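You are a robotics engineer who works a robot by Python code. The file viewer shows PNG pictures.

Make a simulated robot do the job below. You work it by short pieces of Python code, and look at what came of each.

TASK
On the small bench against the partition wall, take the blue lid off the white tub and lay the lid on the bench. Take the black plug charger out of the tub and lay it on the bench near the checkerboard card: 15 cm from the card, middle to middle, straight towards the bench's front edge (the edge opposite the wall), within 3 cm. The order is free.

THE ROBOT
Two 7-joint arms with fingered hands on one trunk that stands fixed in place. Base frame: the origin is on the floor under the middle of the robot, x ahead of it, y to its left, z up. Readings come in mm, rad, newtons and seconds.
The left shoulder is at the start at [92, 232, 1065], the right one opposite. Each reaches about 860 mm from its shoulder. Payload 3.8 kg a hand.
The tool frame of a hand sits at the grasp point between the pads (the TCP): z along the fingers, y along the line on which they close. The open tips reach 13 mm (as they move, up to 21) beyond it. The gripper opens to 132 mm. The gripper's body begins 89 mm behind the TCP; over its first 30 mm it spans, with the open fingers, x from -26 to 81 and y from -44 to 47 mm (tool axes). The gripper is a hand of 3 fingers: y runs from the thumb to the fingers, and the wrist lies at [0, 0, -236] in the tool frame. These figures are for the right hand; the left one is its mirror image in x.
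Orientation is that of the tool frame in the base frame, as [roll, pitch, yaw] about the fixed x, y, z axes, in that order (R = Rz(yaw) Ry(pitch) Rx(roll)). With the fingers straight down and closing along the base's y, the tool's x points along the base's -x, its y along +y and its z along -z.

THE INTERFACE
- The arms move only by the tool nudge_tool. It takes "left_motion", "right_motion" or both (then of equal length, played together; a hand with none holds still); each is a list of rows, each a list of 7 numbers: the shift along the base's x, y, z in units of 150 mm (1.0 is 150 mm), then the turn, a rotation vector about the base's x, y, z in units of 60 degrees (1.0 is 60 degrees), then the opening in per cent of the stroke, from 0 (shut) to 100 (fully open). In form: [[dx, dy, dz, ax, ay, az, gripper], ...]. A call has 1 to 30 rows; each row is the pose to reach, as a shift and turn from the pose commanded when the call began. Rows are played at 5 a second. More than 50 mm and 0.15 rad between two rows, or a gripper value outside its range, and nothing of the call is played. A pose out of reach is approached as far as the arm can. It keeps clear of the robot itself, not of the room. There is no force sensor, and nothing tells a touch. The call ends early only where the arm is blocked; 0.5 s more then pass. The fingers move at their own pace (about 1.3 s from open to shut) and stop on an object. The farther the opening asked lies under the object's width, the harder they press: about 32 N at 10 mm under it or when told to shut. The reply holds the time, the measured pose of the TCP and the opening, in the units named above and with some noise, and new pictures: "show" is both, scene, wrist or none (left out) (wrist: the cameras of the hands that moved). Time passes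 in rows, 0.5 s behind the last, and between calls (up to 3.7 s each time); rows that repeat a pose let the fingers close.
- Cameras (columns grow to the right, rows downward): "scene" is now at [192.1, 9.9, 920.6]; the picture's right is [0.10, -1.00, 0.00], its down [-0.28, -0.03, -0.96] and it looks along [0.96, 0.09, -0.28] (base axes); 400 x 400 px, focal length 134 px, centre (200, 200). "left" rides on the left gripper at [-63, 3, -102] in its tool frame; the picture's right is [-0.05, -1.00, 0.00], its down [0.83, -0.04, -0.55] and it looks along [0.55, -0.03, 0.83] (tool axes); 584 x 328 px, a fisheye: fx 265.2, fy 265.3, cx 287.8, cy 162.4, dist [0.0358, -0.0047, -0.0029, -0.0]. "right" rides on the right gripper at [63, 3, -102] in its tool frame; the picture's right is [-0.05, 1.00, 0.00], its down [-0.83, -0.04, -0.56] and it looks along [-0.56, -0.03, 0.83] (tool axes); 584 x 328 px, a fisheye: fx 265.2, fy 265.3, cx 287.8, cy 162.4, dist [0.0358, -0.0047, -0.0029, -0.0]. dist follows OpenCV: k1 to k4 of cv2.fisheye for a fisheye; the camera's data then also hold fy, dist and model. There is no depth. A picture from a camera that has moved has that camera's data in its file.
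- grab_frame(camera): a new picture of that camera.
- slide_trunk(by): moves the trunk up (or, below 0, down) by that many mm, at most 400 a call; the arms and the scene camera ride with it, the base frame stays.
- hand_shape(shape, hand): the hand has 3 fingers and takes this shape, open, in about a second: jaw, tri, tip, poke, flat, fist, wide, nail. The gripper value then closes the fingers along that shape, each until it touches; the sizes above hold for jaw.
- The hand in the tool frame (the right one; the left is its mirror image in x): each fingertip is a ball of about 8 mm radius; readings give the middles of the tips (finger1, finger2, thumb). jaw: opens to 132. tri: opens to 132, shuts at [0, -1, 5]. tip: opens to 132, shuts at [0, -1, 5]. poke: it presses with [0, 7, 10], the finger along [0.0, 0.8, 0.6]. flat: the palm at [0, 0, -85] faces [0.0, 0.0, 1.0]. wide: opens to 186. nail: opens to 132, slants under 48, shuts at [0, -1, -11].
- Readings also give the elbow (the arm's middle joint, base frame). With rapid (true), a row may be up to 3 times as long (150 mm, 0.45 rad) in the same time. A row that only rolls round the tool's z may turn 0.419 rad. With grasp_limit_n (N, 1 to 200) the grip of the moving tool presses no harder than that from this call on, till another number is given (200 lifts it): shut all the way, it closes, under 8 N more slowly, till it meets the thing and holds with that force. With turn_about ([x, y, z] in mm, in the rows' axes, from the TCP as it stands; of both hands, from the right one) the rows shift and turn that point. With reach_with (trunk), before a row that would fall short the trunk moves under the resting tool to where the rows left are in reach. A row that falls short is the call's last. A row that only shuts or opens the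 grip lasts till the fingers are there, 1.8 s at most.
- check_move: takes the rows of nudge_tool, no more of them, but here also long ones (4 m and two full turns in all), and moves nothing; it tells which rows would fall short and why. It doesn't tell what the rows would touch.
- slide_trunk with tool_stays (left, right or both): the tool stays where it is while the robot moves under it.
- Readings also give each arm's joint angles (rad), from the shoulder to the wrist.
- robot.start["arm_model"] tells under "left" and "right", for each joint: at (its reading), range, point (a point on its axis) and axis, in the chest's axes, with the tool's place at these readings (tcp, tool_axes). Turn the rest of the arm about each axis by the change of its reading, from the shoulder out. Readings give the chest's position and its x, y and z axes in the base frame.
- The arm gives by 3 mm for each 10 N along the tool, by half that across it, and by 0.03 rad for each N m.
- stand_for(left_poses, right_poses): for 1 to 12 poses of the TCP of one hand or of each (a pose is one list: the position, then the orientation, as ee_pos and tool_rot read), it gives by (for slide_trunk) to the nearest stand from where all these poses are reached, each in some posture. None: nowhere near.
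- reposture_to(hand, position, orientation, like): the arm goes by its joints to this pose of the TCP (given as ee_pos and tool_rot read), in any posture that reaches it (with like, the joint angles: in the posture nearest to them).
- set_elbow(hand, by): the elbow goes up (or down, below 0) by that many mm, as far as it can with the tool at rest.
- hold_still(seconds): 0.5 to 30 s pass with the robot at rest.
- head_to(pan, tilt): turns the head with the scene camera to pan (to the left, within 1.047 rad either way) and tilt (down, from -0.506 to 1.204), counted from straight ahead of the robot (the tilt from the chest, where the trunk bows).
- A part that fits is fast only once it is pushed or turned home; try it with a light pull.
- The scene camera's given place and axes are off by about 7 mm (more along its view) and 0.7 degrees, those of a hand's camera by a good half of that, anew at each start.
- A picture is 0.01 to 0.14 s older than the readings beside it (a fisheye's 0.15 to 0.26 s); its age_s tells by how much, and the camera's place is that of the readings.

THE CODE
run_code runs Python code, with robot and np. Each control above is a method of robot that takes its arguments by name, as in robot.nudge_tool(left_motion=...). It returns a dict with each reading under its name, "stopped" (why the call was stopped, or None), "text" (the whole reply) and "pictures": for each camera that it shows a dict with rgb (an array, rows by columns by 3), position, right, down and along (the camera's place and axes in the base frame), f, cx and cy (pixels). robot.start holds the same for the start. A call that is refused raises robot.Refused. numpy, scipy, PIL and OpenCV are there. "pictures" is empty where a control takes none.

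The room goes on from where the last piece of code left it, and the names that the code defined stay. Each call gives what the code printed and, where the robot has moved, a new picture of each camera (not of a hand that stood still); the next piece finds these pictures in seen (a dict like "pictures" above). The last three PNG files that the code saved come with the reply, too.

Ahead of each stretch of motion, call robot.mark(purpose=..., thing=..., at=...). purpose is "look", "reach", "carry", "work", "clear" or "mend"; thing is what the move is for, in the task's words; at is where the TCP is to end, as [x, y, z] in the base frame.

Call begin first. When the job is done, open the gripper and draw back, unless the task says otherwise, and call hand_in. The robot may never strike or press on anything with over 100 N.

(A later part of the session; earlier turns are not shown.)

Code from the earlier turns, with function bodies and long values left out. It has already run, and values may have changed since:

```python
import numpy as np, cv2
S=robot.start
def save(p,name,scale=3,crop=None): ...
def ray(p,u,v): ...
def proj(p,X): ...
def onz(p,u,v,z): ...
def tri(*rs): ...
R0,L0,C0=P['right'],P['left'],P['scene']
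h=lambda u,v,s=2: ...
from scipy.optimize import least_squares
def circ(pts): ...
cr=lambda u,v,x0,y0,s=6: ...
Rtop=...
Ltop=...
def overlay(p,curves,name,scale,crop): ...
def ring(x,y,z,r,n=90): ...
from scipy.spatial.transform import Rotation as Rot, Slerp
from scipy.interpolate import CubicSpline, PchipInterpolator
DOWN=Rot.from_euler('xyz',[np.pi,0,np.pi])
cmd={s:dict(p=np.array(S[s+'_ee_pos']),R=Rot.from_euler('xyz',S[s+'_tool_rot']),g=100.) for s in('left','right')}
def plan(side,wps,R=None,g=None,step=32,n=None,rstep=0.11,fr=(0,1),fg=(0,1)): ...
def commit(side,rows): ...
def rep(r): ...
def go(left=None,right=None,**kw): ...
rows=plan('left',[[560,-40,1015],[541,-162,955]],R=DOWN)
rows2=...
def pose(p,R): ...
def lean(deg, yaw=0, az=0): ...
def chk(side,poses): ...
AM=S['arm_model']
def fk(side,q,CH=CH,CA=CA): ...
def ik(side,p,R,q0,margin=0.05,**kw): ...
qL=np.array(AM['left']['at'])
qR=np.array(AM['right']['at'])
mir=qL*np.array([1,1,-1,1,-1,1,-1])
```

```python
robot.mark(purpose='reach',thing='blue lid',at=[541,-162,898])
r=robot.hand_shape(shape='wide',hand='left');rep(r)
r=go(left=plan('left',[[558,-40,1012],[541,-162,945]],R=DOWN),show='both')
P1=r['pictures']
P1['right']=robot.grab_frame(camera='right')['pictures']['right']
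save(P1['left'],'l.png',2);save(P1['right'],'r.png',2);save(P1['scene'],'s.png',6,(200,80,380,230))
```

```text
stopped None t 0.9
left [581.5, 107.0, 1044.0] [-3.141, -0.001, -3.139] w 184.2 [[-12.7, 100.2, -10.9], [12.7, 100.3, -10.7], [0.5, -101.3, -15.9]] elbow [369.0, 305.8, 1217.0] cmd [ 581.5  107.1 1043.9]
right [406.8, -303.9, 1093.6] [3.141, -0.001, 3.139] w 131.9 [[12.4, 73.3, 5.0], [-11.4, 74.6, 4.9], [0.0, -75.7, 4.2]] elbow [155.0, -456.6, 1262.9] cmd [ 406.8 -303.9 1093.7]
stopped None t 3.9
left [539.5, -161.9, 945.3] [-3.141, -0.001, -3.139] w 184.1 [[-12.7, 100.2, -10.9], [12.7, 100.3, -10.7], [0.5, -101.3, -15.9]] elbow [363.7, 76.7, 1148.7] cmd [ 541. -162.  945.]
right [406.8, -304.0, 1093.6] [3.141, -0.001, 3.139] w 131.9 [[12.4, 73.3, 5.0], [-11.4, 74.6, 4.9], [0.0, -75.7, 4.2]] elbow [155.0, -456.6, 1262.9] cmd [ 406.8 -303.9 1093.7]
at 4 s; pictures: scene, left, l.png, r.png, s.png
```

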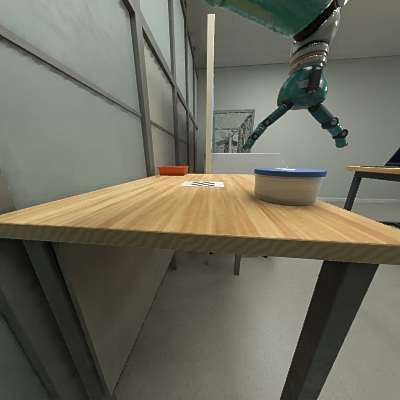

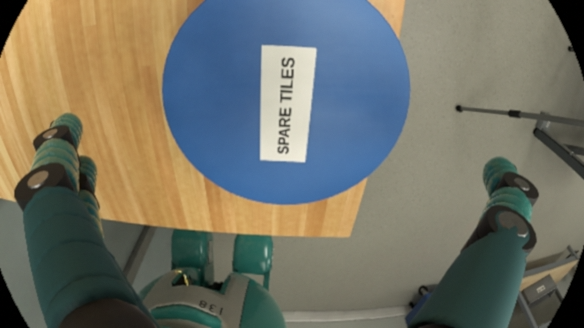

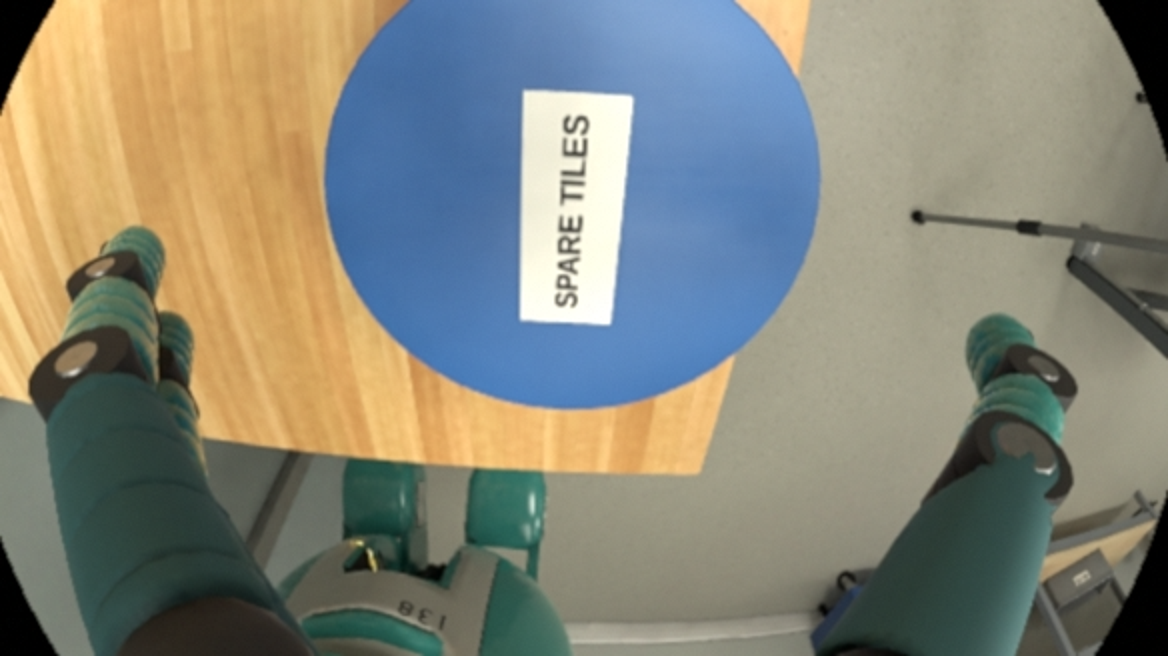

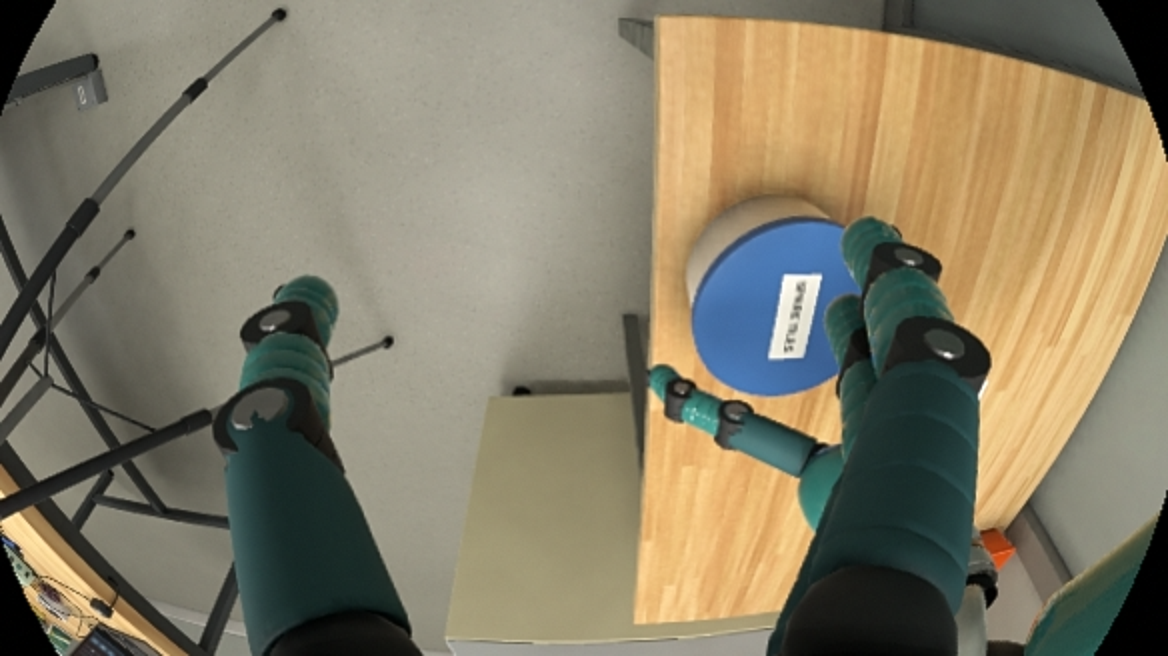

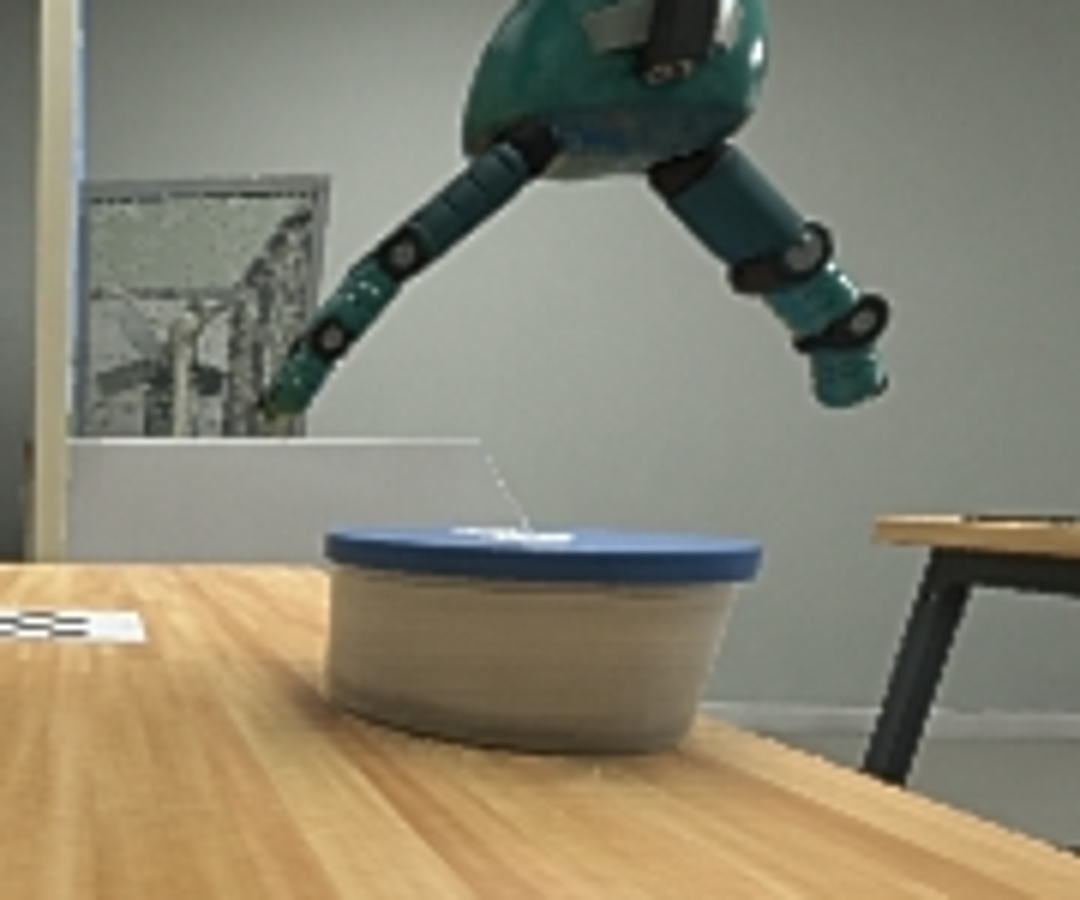

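```python
L1=P1['left'];R1=P1['right'];C1=P1['scene']
def corr(p,e):
    # e: shift (3) and rotation (3) in the camera's own axes
    A=np.array([p['right'],p['down'],p['along']]).T
    B=A@Rot.from_rotvec(e[3:]).as_matrix()
    q=dict(p);q['position']=np.array(p['position'])+A@e[:3];q['right'],q['down'],q['along']=B.T;return q
def tips(r,s):
    return np.array(r[s+'_ee_pos'])+Rot.from_euler('xyz',r[s+'_tool_rot']).apply(r[s+'_fingertips'])
r1=r
obs=[] # cam, pic, point name or xyz, uv, sigma
for n,a,b,c in [('a',(783,274),(997,313),(611,325)),('b',(821,274),(968,309),(520,320)),('c',(805,358),(1006,208),(524,89)),('d',(769,359),(1036,213),(633,96))]:
    obs+=[('R',R0,n,h(*a),.6),('L',L0,n,h(*b),.6),('L',L1,n,h(*c),.6)]
obs+=[('R',R0,'k',h(657,16),.8),('L',L1,'k',h(700,474),.8)]
t0=tips(S,'left');t1=tips(r1,'left');tr=tips(S,'right')
for pic,t,uv in[(L0,t0,[(257,226),(279,306),(878,296)]),(L1,t1,[(135,255),(168,337),(1000,348)])]:
    print(proj(pic,t)*2+.5,uv)
    obs+=[('L',pic,t[i],h(*uv[i]),2.5) for i in range(3)]
print(proj(R0,tr)*2+.5); uvr=[(874,248),(851,320),(307,307)]
obs+=[('R',R0,tr[i],h(*uvr[i]),2.5) for i in range(3)]
print(proj(R1,t1)*2+.5);obs+=[('R',R1,t1[2],h(663,380),1.2)]
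X0=dict(a=[506,-176,903],b=[506,-148,903],c=[577,-146,903],d=[578,-174,903],k=[348,-249,830])
def ba(obs,X0,extra=None):
    names=list(X0)
    def un(x): return dict(L=x[:6],R=x[6:12]),{n:x[12+3*i:15+3*i] for i,n in enumerate(names)}
    def f(x):
        E,X=un(x);res=[]
        for c,p,n,uv,s in obs:
            res+=list((proj(corr(p,E[c]),X[n] if isinstance(n,str) else n)[0]-uv)/s)
        for c in E: res+=list(E[c][:3]/3)+list(E[c][3:]/0.006)
        if extra: res+=extra(X)
        return np.array(res)
    r=least_squares(f,np.r_[np.zeros(12),np.concatenate([X0[n] for n in names])],x_scale='jac')
    return *un(r.x),r.fun
E,X,res=ba(obs,X0,lambda X:[(X[n][2]-X['a'][2])/.3 for n in 'bcd'])
print({k:np.r_[v[:3],np.degrees(v[3:])] for k,v in E.items()},X,res)
zt=np.mean([X[n][2] for n in 'abcd'])
im=L1['rgb'].astype(int);m=((im[...,2]-im[...,0])>35).astype(np.uint8)
c=max(cv2.findContours(m,cv2.RETR_EXTERNAL,cv2.CHAIN_APPROX_NONE)[0],key=len)[:,0];c=c[c[:,1]>2]
print(zt,circ([onz(corr(L1,E['L']),u,v,zt) for u,v in c[::5]]),circ([onz(corr(R0,E['R']),*cr(u,v,320,80),zt) for u,v in Rtop]),circ([onz(corr(L0,E['L']),*cr(u,v,410,50),zt) for u,v in Ltop]))
```

```text
[[276.5 246.1]
 [298.4 325.5]
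 [865.7 313.7]] [(257, 226), (279, 306), (878, 296)]
[[154.5 271.9]
 [186.6 357.4]
 [977.2 363.9]] [(135, 255), (168, 337), (1000, 348)]
[[875.9 247. ]
 [859.8 328.2]
 [286.6 316.8]]
[[942.4 370.8]
 [954.3 340.2]
 [659.2 380.7]]
{'L': array([-0.2,  4.3,  6.9,  0.1,  0.2, -0. ]), 'R': array([-1.5,  1.8, -5.2,  0.2, -0.3, -0.1])} {'a': array([ 503.2, -175.9,  903.8]), 'b': array([ 503.7, -147.3,  903.9]), 'c': array([ 574.2, -147.3,  903.8]), 'd': array([ 574.1, -175.5,  903.8]), 'k': array([ 345.6, -251.4,  829.4])} [ 0.  -0.3 -0.6 -0.8  0.2  0.1  0.9 -0.3 -0.4 -0.1  0.5 -0.3 -0.9 -0.2
  1.3 -0.3 -0.6  0.3 -0.4  0.5  0.1  1.2 -0.2 -0.3 -0.1  0.1 -0.1  0.
  0.8 -0.3  0.9  0.6 -0.   0.1 -0.2 -0.8 -0.1  1.1 -1.2  0.1 -0.2 -0.5
  1.4  0.8 -0.6  0.9  0.  -0.5 -0.1  1.4  2.3  0.2  0.7 -0.  -0.5  0.6
 -1.7  0.6 -0.9 -0.4  0.2 -0.2 -0.2]
903.8278104669008 (array([ 539.7, -161.6,   72.3]), np.float64(0.8535347649927161)) (array([ 537.7, -162.3,   72.3]), np.float64(1.1818885900751326)) (array([ 539.1, -160.7,   73.3]), np.float64(0.7480801425631967))
at 4 s; pictures: none, as the robot has not moved
```

```python
robot.mark(purpose='reach',thing='blue lid',at=[540,-162,898])
rows=plan('left',[[540.5,-161.7,898]],g=92,step=16)
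rows+=[rows[-1][:6]+[60.]]
r=go(left=rows,grasp_limit_n=20,show='both');r2=r;P2=r['pictures']
P2['right']=robot.grab_frame(camera='right')['pictures']['right']
print(tips(r,'left'))
save(P2['left'],'l.png',2);save(P2['right'],'r.png',6,(310,80,470,220));save(P2['scene'],'s.png',8,(220,120,360,220))
```

```text
stopped None t 6.5
left [540.7, -163.1, 900.3] [-3.141, 0.001, -3.139] w 143.9 [[-11.3, 79.8, 2.3], [11.9, 79.1, 1.5], [0.2, -78.7, 2.7]] elbow [373.1, 85.5, 1131.4] cmd [ 540.5 -161.7  898. ]
right [406.7, -303.9, 1093.6] [3.141, -0.001, 3.139] w 131.9 [[12.4, 73.3, 5.0], [-11.4, 74.6, 4.9], [0.0, -75.7, 4.2]] elbow [158.3, -456.6, 1260.0] cmd [ 406.8 -303.9 1093.7]
[[ 551.8  -83.3  898. ]
 [ 528.6  -84.   898.7]
 [ 540.7 -241.8  897.6]]
at 7 s; pictures: scene, left, l.png, r.png, s.png
```

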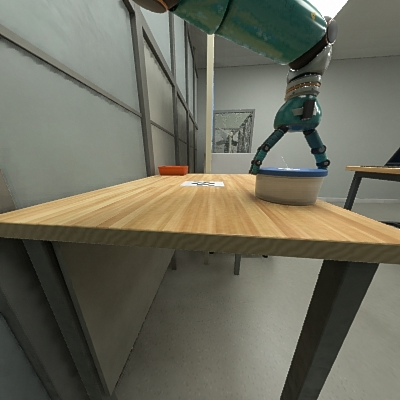

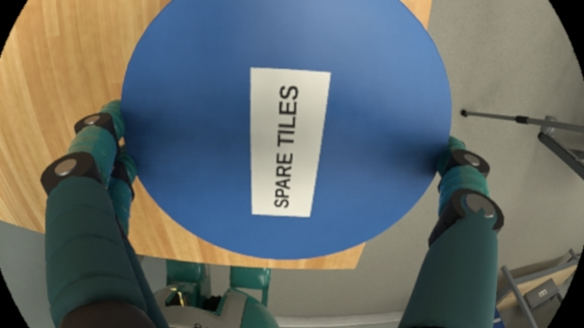

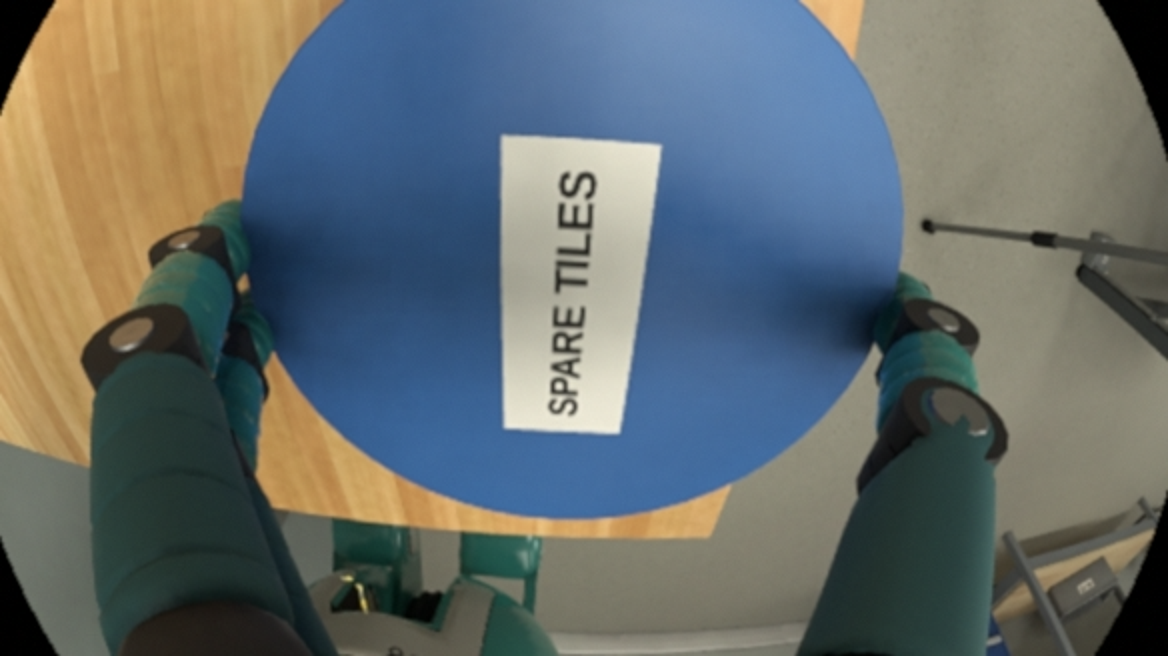

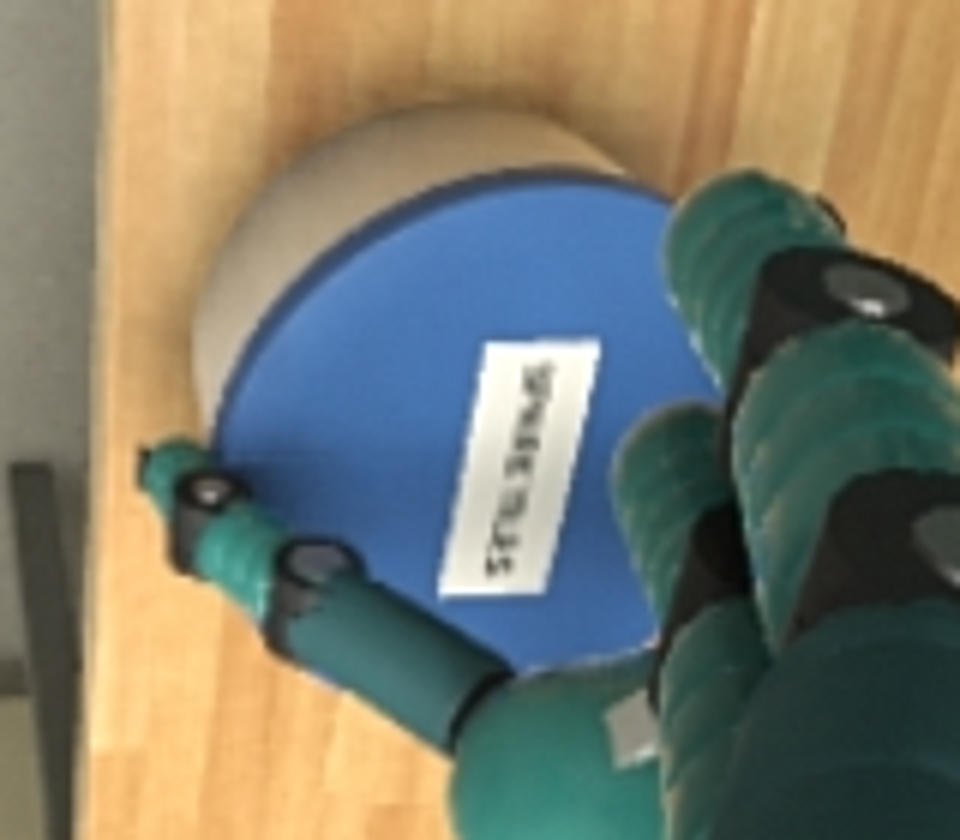

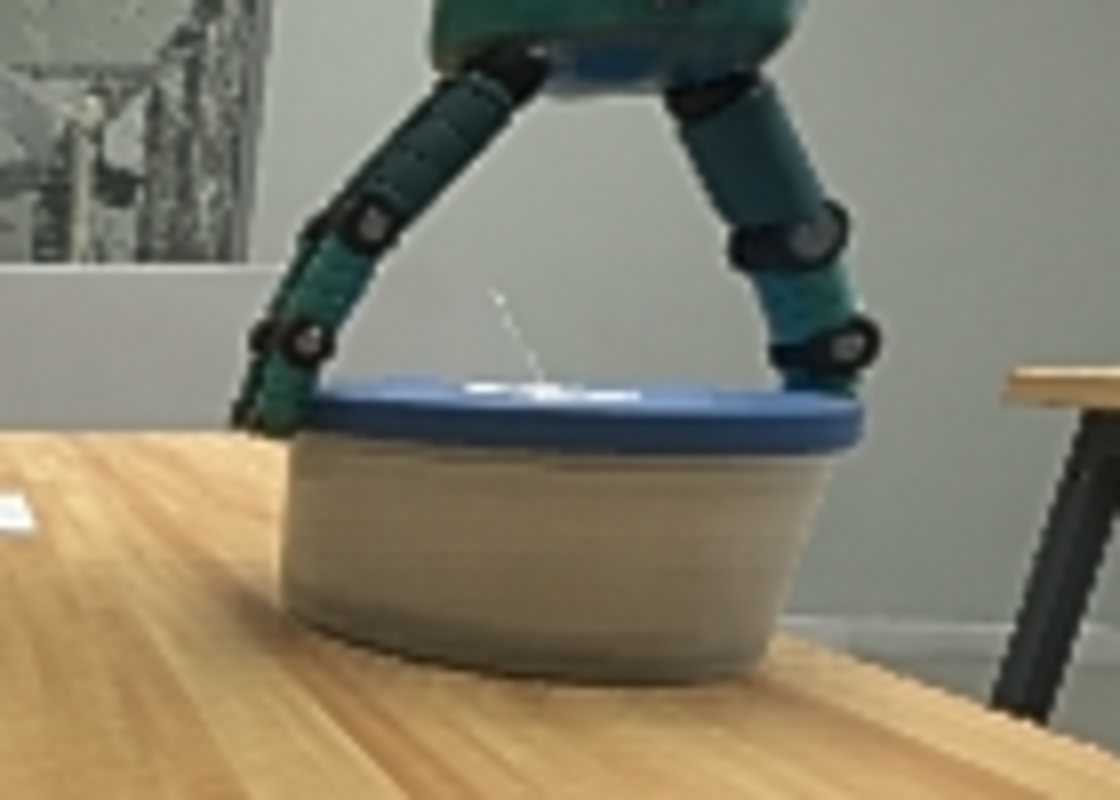

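```python
robot.mark(purpose='carry',thing='blue lid',at=[540,-162,922])
r=go(left=plan('left',[[540.5,-162.5,922]],n=4),show='both');r3=r;P3=r['pictures']
P3['right']=robot.grab_frame(camera='right')['pictures']['right']
save(P3['right'],'r.png',6,(310,80,470,220));save(P3['scene'],'s.png',8,(220,120,360,220))
```

```text
stopped None t 7.7
left [540.3, -163.5, 923.1] [-3.141, -0.001, -3.139] w 142.5 [[-11.3, 79.8, 2.3], [11.9, 79.1, 1.5], [0.2, -78.7, 2.7]] elbow [366.5, 77.0, 1141.5] cmd [ 540.5 -162.5  922. ]
right [406.8, -303.9, 1093.7] [3.141, -0.001, 3.139] w 131.9 [[12.4, 73.3, 5.0], [-11.4, 74.6, 4.9], [0.0, -75.7, 4.2]] elbow [158.3, -456.6, 1260.0] cmd [ 406.8 -303.9 1093.7]
at 8 s; pictures: scene, left, r.png, s.png
```

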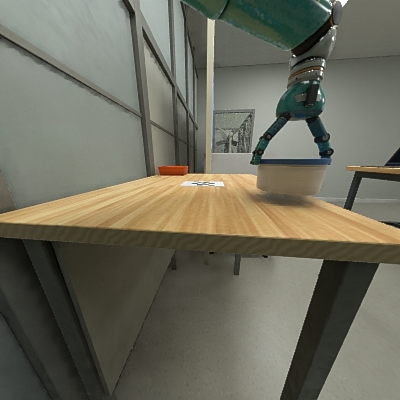

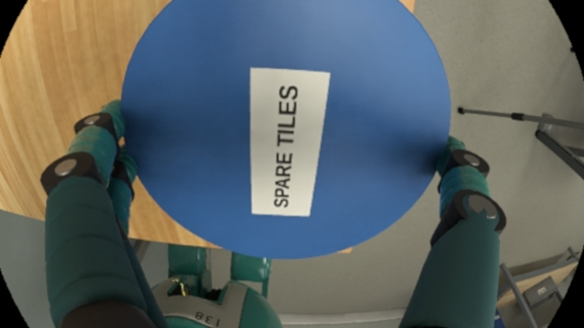

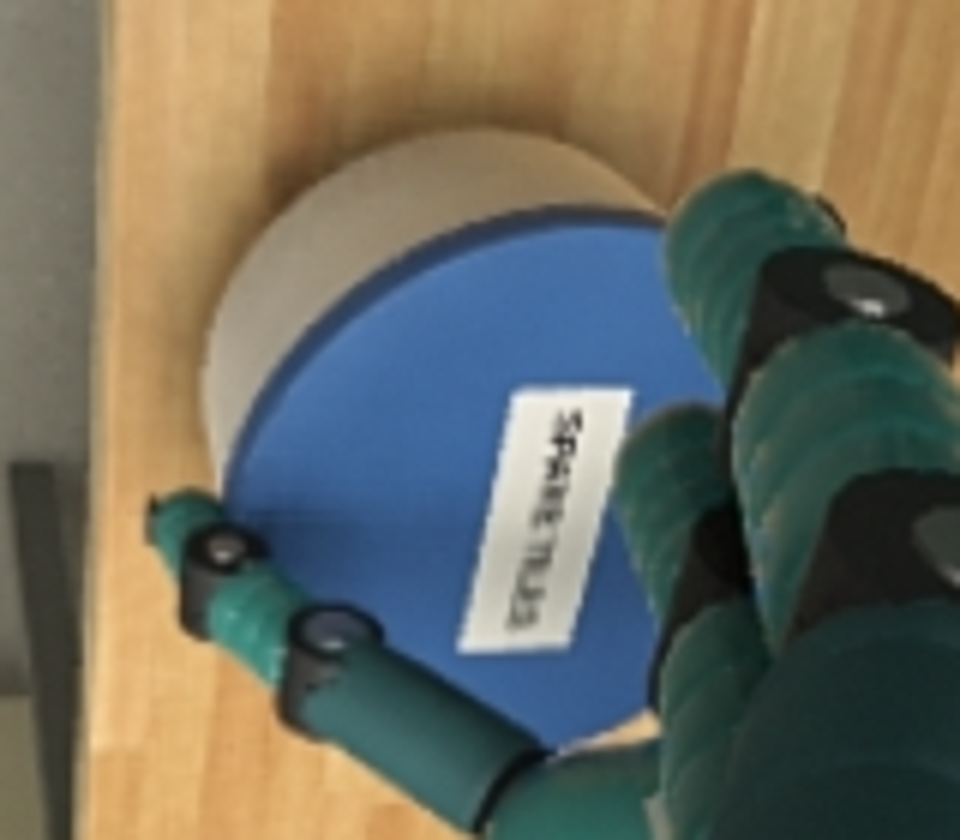

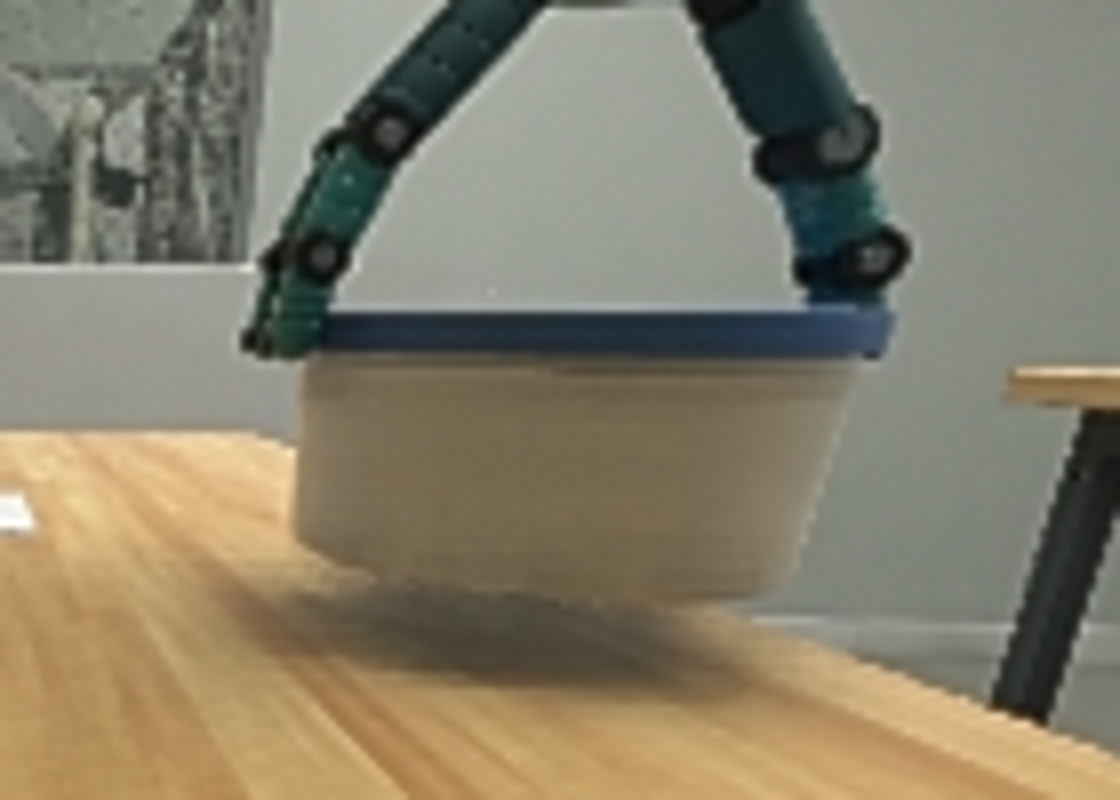

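```python
C3=P3['scene']
def sil(p,a,b,cxy):
    o,d1=ray(p,*a);_,d2=ray(p,*b);D=np.hypot(*(np.array(cxy)-o[:2]))
    a1,a2=np.arctan2(d1[1],d1[0]),np.arctan2(d2[1],d2[0]);ha=(a1-a2)/2;T=D*np.cos(ha)
    return round(D*np.sin(ha),1),round(np.degrees((a1+a2)/2),1),round(o[2]+T*d1[2]/np.hypot(*d1[:2]),1),round(o[2]+T*d2[2]/np.hypot(*d2[:2]),1)
c8=lambda u,v:cr(u,v,220,120,8)
print('lid',sil(C0,cr(243,205,230,150,10),cr(968,235,230,150,10),(540,-162)))
print('tub top',sil(C3,c8(303,375),c8(855,378),(540,-163)))
print('tub mid',sil(C3,c8(297,460),c8(825,475),(540,-163)))
print('tub foot',sil(C3,c8(293,535),c8(793,575),(540,-163)))
def side(az,pitch):
    a,p=np.radians(az),np.radians(pitch)
    z=np.array([np.cos(a)*np.cos(p),np.sin(a)*np.cos(p),-np.sin(p)]);y=np.array([np.sin(a),-np.cos(a),0]);x=np.cross(y,z)
    return Rot.from_matrix(np.c_[x,y,z])
qR=np.array(r3['right_joint angles']);print(qR,r3['chest position'])
for az in (15,25,35,45):
    R=side(az,10);z=R.apply([0,0,1]);print(az,np.degrees((R*cmd['right']['R'].inv()).as_rotvec()))
    G=np.array([540,-162,856.])
    print(chk('right',[(G-z*130+[0,0,20],R),(G,R)]))
    for q0 in (qR,np.array([0.3,1.2,-1,2,0,0,0]),np.array([0.3,1.2,-1,2,-1,0,2])):
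        q,e=ik('right',G,R,q0);print('   ',np.round(q,2).tolist(),round(e,1),fk('right',q)[2][3])
save(P3['scene'],'s.png',6,(220,0,380,170))
```

```text
lid (np.float64(72.0), np.float64(-26.6), np.float64(898.2), np.float64(896.9))
tub top (np.float64(67.2), np.float64(-27.0), np.float64(906.3), np.float64(908.2))
tub mid (np.float64(66.1), np.float64(-27.0), np.float64(879.3), np.float64(883.4))
tub foot (np.float64(64.7), np.float64(-27.0), np.float64(854.6), np.float64(856.3))
[ 0.3  2.4  0.6  1.7 -0.8  1.7  2.2] [46.6, -0.4, 1047.7]
15 [ 107.8   14.1 -128.6]
right hand would fall short: row 1, 2 (row 1: joint 4 at its end (1 is at the shoulder); short by 78.0 mm and 1.047 rad; another posture of the arm reaches the last pose; with reach_with the robot looks for a place from which the rows are in reach)
    [-1.1, 2.26, 1.43, 2.28, 0.41, -0.77, 2.95] 95.2 [ 242.5 -496.1 1119.4]
    [0.45, 0.08, 0.02, 2.4, 0.19, -0.94, 1.47] 0.0 [  81.7 -256.   713.5]
    [0.6, 0.87, -0.42, 2.41, -0.22, -0.95, 2.55] 0.0 [ 157.9 -462.3  813.4]
25 [ 102.3   22.6 -122. ]
right hand would fall short: row 1, 2 (row 1: joint 4 at its end (1 is at the shoulder); short by 37.0 mm and 0.489 rad; another posture of the arm reaches the last pose; with reach_with the robot looks for a place from which the rows are in reach)
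    [-1.1, 2.2, 1.38, 2.24, 0.35, -0.53, 2.95] 83.4 [ 227.5 -506.2 1120.9]
    [0.46, 0.38, 0.02, 2.36, 0.47, -0.85, 1.56] 0.0 [  96.5 -350.8  732.4]
    [0.61, 1.1, -0.44, 2.37, -0.13, -0.7, 2.69] 0.0 [ 162.5 -507.3  871.4]
35 [  96.5   30.3 -115.1]
every row is in reach
    [-0.73, 2.52, 0.51, 2.19, 2.24, 1.01, 1.12] 0.0 [ 290.3 -440.  1152.1]
    [0.46, 0.69, -0.02, 2.28, 0.76, -0.65, 1.56] 0.0 [ 112.7 -435.   779.1]
    [0.63, 1.26, -0.46, 2.29, -0.11, -0.41, 2.8] 0.0 [ 165.9 -530.5  918.8]
45 [  90.6   37.4 -107.9]
every row is in reach
    [-0.68, 2.52, 0.42, 2.08, 1.93, 0.93, 1.38] 0.0 [ 287.2 -440.  1159.2]
    [0.51, 1.06, -0.17, 2.17, 1.14, -0.34, 1.45] 0.0 [ 140.6 -508.6  863.9]
    [0.67, 1.36, -0.5, 2.18, -0.11, -0.12, 2.86] 0.0 [ 172.5 -539.5  950.1]
at 8 s; pictures: scene, s.png
```

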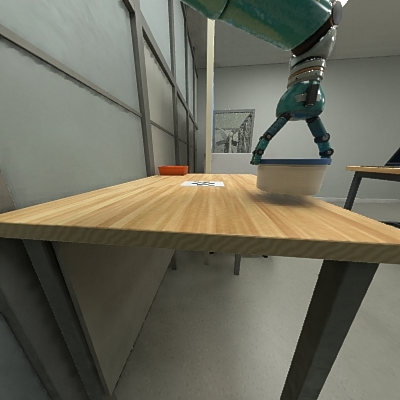

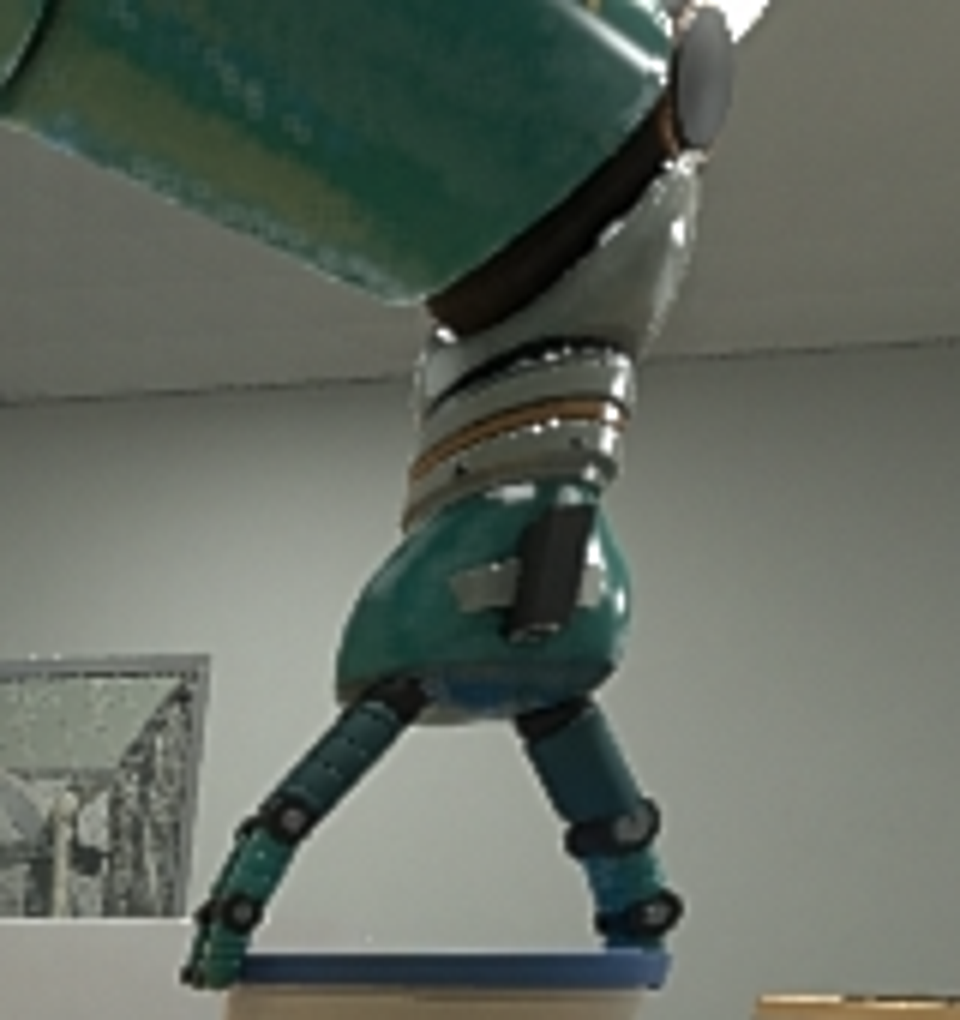

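```python
robot.mark(purpose='mend',thing='white tub, set back on the bench',at=[540,-162,899])
r=go(left=plan('left',[[540.5,-162,899]],n=5),show='scene');r4=r
def onx(p,u,v,x):
    o,d=ray(p,u,v);return o+d*(x-o[0])/d[0]
def ony(p,u,v,y):
    o,d=ray(p,u,v);return o+d*(y-o[1])/d[1]
c6=lambda u,v:cr(u,v,220,0,6);T=np.array(r3['left_ee_pos'])
for n,uv,x in[('f base',(395,697),528),('f mid',(293,820),518),('f dist',(243,912),519),('f tip',(225,968),528),('t base',(550,725),540),('t mid',(632,830),529),('t dist',(657,912),530)]:
    print(n,onx(C3,*c6(*uv),x)-T)
print('bar',ony(C3,*c6(535,630),-163.5)-T,ony(C3,*c6(568,510),-163.5)-T)
print('wrist r',sil(C3,c6(408,480),c6(625,440),T[:2]))
CH=np.array(r4['chest position']);CA=np.array(r4['chest axes']).T
qR=np.array(r4['right_joint angles']);print(qR.tolist(),fk('right',qR,CH,CA)[0])
HP=np.array([[12,100,-11],[-12,100,-11],[0,-101,-16],[12,68,-57],[-12,68,-57],[0,-68,-57],[75,0,-100],[-28,0,-110],[0,0,-236]])
Rp=side(50,12);Pp=np.array([432,-272,885.])
qp,e=ik('right',Pp,Rp,np.array([0.63,1.3,-0.46,2.29,-0.11,-0.2,2.6]),CH=CH,CA=CA);print(np.round(qp,2).tolist(),e)
for s in np.linspace(0,1,11):
    p,R,pts=fk('right',qR+(qp-qR)*s,CH,CA);H=p+R.apply(HP)
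    print(round(s,1),p,'elbow',pts[3],'min z',H[:,2].min().round(),'d axis',np.hypot(H[:,0]-540,H[:,1]+162).min().round(),'d Lthumb',np.hypot(H[:,0]-540,H[:,1]+250).min().round())
```

```text
stopped None t 9.0
left [540.8, -162.7, 899.0] [-3.141, 0.001, -3.141] w 142.4 [[-11.3, 79.8, 2.3], [11.9, 79.1, 1.5], [0.2, -78.7, 2.7]] elbow [371.9, 86.7, 1134.5] cmd [ 540.5 -162.   899. ]
right [406.8, -303.8, 1093.7] [3.141, -0.001, 3.139] w 131.9 [[12.4, 73.3, 5.0], [-11.4, 74.6, 4.9], [0.0, -75.7, 4.2]] elbow [158.3, -456.6, 1260.0] cmd [ 406.8 -303.9 1093.7]
f base [-12.3  25.9  87.9]
f mid [-22.3  58.3  47.3]
f dist [-21.3  71.5  16.6]
f tip [-12.3  72.9  -3.3]
t base [ -0.3 -34.1  80.7]
t mid [-11.3 -62.2  43.9]
t dist [-10.3 -78.   16.4]
bar [-40.6   0.   97.4] [-45.3   0.  126.3]
wrist r (np.float64(29.4), np.float64(-27.1), np.float64(1084.1), np.float64(1079.2))
[0.342, 2.361, 0.609, 1.719, -0.773, 1.731, 2.199] [ 405.7 -304.4 1093.2]
[-0.36, 1.41, 0.48, 2.24, -0.15, 0.36, 2.94] 0.004620994645000367
0.0 [ 405.7 -304.4 1093.2] elbow [ 158.4 -458.1 1260.9] min z 1104.0 d axis 129.0 d Lthumb 119.0
0.1 [ 411.7 -287.4 1052.2] elbow [ 164.7 -479.4 1235.5] min z 1050.0 d axis 111.0 d Lthumb 110.0
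0.2 [ 413.8 -269.3 1018.2] elbow [ 166.2 -499.  1208.5] min z 998.0 d axis 95.0 d Lthumb 99.0
0.3 [ 414.3 -252.   991.5] elbow [ 162.9 -516.7 1180.8] min z 956.0 d axis 81.0 d Lthumb 89.0
0.4 [ 414.9 -237.5  971.1] elbow [ 154.8 -532.1 1153. ] min z 925.0 d axis 68.0 d Lthumb 80.0
0.5 [ 416.8 -227.4  955.6] elbow [ 142.1 -544.9 1125.8] min z 904.0 d axis 60.0 d Lthumb 71.0
0.6 [ 420.2 -223.2  943.2] elbow [ 124.9 -555.  1099.9] min z 892.0 d axis 64.0 d Lthumb 49.0
0.7 [ 424.9 -225.6  931.6] elbow [ 103.7 -562.1 1075.9] min z 887.0 d axis 78.0 d Lthumb 27.0
0.8 [ 429.5 -234.9  919. ] elbow [  78.9 -566.  1054.3] min z 887.0 d axis 106.0 d Lthumb 31.0
0.9 [ 432.6 -250.7  903.8] elbow [  51.2 -566.6 1035.6] min z 888.0 d axis 143.0 d Lthumb 59.0
1.0 [ 432. -272.  885.] elbow [  21.  -563.7 1020.2] min z 876.0 d axis 184.0 d Lthumb 100.0
at 9 s; pictures: scene, left
```

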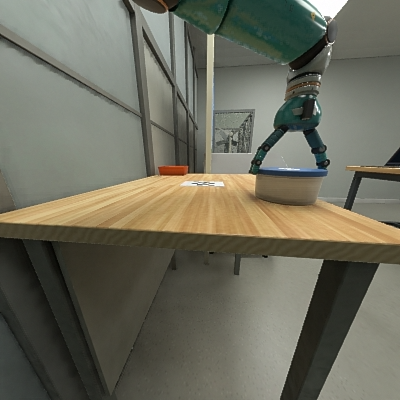

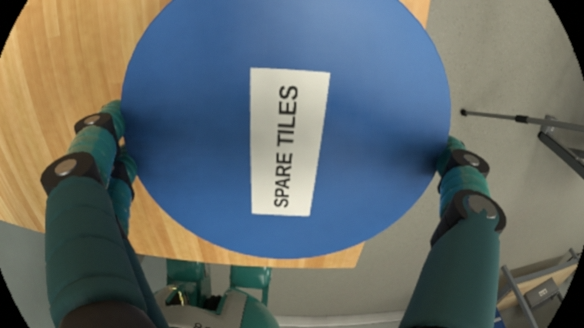

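```python
TUB=np.array([540.3,-162.7])
def hold(az,pitch=12,zc=15,z=856):
    R=side(az,pitch);d=R.apply([0,0,1]);d=d[:2]/np.linalg.norm(d[:2]);return np.r_[TUB-zc*d,z],R
def chk(side,poses,full=False):
    c=cmd[side]
    rows=[[*map(float,(np.array(p)-c['p'])/150),*map(float,(R*c['R'].inv()).as_rotvec()/(np.pi/3)),100] for p,R in poses]
    r=robot.check_move(**{side+'_motion':rows})
    return r['text'].split('\n')[0]
Rp=side(50,14);Pp=np.array([432,-275,885.])
sl=Slerp([0,1],Rot.concatenate([cmd['right']['R'],Rp]))
for s in np.linspace(0,1,11):
    p=cmd['right']['p']+(Pp-cmd['right']['p'])*s;R=sl(s);H=p+R.apply(HP)
    print(round(s,1),p,'wrist',H[-1],'min z',H[:,2].min().round(),'d axis',np.hypot(H[:,0]-540,H[:,1]+162).min().round(),'d Lthumb',np.hypot(H[:,0]-540,H[:,1]+250).min().round())
seq=[(cmd['right']['p']+(Pp-cmd['right']['p'])*s,sl(s)) for s in(.25,.5,.75,1)]
for az in(30,35,40):
    print(az,chk('right',seq+[hold(az)]))
print(chk('right',seq+[hold(35),([470,-225,900],side(40,20)),([500,-195,980],side(30,50)),([540,-162,970],side(10,70)),([540,-162,850],side(10,70)),([540,-162,970],side(10,70)),([735,-93,900],side(10,70)),([735,-93,845],side(10,70))]))
```

```text
0.0 [ 406.8 -303.9 1093.7] wrist [ 407.  -304.  1329.7] min z 1105.0 d axis 128.0 d Lthumb 118.0
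0.1 [ 409.3 -301.  1072.8] wrist [ 422.2 -336.7 1305.8] min z 1075.0 d axis 109.0 d Lthumb 103.0
0.2 [ 411.8 -298.1 1052. ] wrist [ 430.2 -370.2 1276. ] min z 1041.0 d axis 95.0 d Lthumb 85.0
0.3 [ 414.4 -295.2 1031.1] wrist [ 430.7 -402.2 1240.8] min z 1011.0 d axis 90.0 d Lthumb 63.0
0.4 [ 416.9 -292.3 1010.2] wrist [ 423.8 -430.8 1201.2] min z 983.0 d axis 94.0 d Lthumb 44.0
0.5 [ 419.4 -289.4  989.4] wrist [ 410.2 -454.1 1158.2] min z 959.0 d axis 100.0 d Lthumb 36.0
0.6 [ 421.9 -286.6  968.5] wrist [ 390.8 -470.4 1113.2] min z 938.0 d axis 115.0 d Lthumb 41.0
0.7 [ 424.4 -283.7  947.6] wrist [ 366.9 -478.5 1067.7] min z 921.0 d axis 133.0 d Lthumb 51.0
0.8 [ 427.  -280.8  926.7] wrist [ 340.  -477.9 1023. ] min z 908.0 d axis 153.0 d Lthumb 68.0
0.9 [ 429.5 -277.9  905.9] wrist [ 312.1 -468.4  980.7] min z 897.0 d axis 171.0 d Lthumb 86.0
1.0 [ 432. -275.  885.] wrist [ 284.8 -450.4  942.1] min z 876.0 d axis 187.0 d Lthumb 102.0
30 every row is in reach
35 every row is in reach
40 every row is in reach
right hand would fall short: row 8, 9, 10, 11, 12 (row 8: the arm would meet the other arm; short by 41.0 mm and 0.454 rad; the last pose is in reach with the trunk moved by -150.0 mm; with reach_with the robot looks for a place from which the rows are in reach)
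at 9 s; pictures: scene
```

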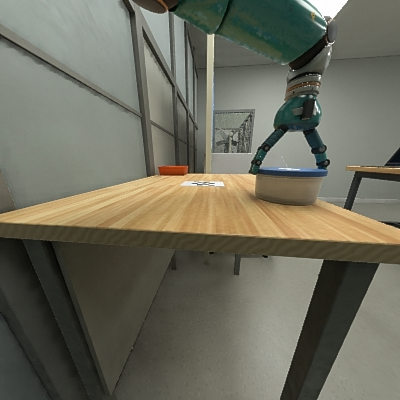

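```python
Gh,Rh=hold(33)
rows=plan('right',[[388,-325,985],Pp],R=Rp,rstep=0.125)
print(len(rows),robot.check_move(right_motion=rows)['text'])
robot.mark(purpose='reach',thing='white tub, to hold it down',at=[float(v) for v in Gh])
r=robot.hand_shape(shape='wide',hand='right')
r=go(right=rows,show='both');r5=r;P5=r['pictures'];print(r['right_joint angles'])
P5['left']=robot.grab_frame(camera='left')['pictures']['left']
save(P5['right'],'r.png',2);save(P5['left'],'l.png',2);save(P5['scene'],'s.png',6,(200,100,400,260))
```

```text
27 every row is in reach
right fingertips at the last pose, as now bent (base frame): [[493.0, -317.0, 895.0], [489.0, -321.0, 872.0], [376.0, -224.0, 884.0]]
stopped None t 15.6
left [540.8, -162.7, 899.3] [-3.141, -0.001, -3.139] w 143.1 [[-11.3, 79.8, 2.3], [11.8, 79.8, 2.0], [0.2, -78.7, 2.7]] elbow [372.2, 86.4, 1134.5] cmd [ 540.5 -162.   899. ]
right [430.7, -276.1, 884.5] [3.139, -1.324, 0.876] w 184.8 [[12.2, 100.5, -11.3], [-12.2, 101.4, -11.5], [0.9, -102.3, -16.3]] elbow [36.7, -565.2, 1065.8] cmd [ 432. -275.  885.]
[-0.578, 1.538, 0.616, 2.238, 0.206, 0.356, 2.628]
at 16 s; pictures: scene, right, r.png, l.png, s.png
```

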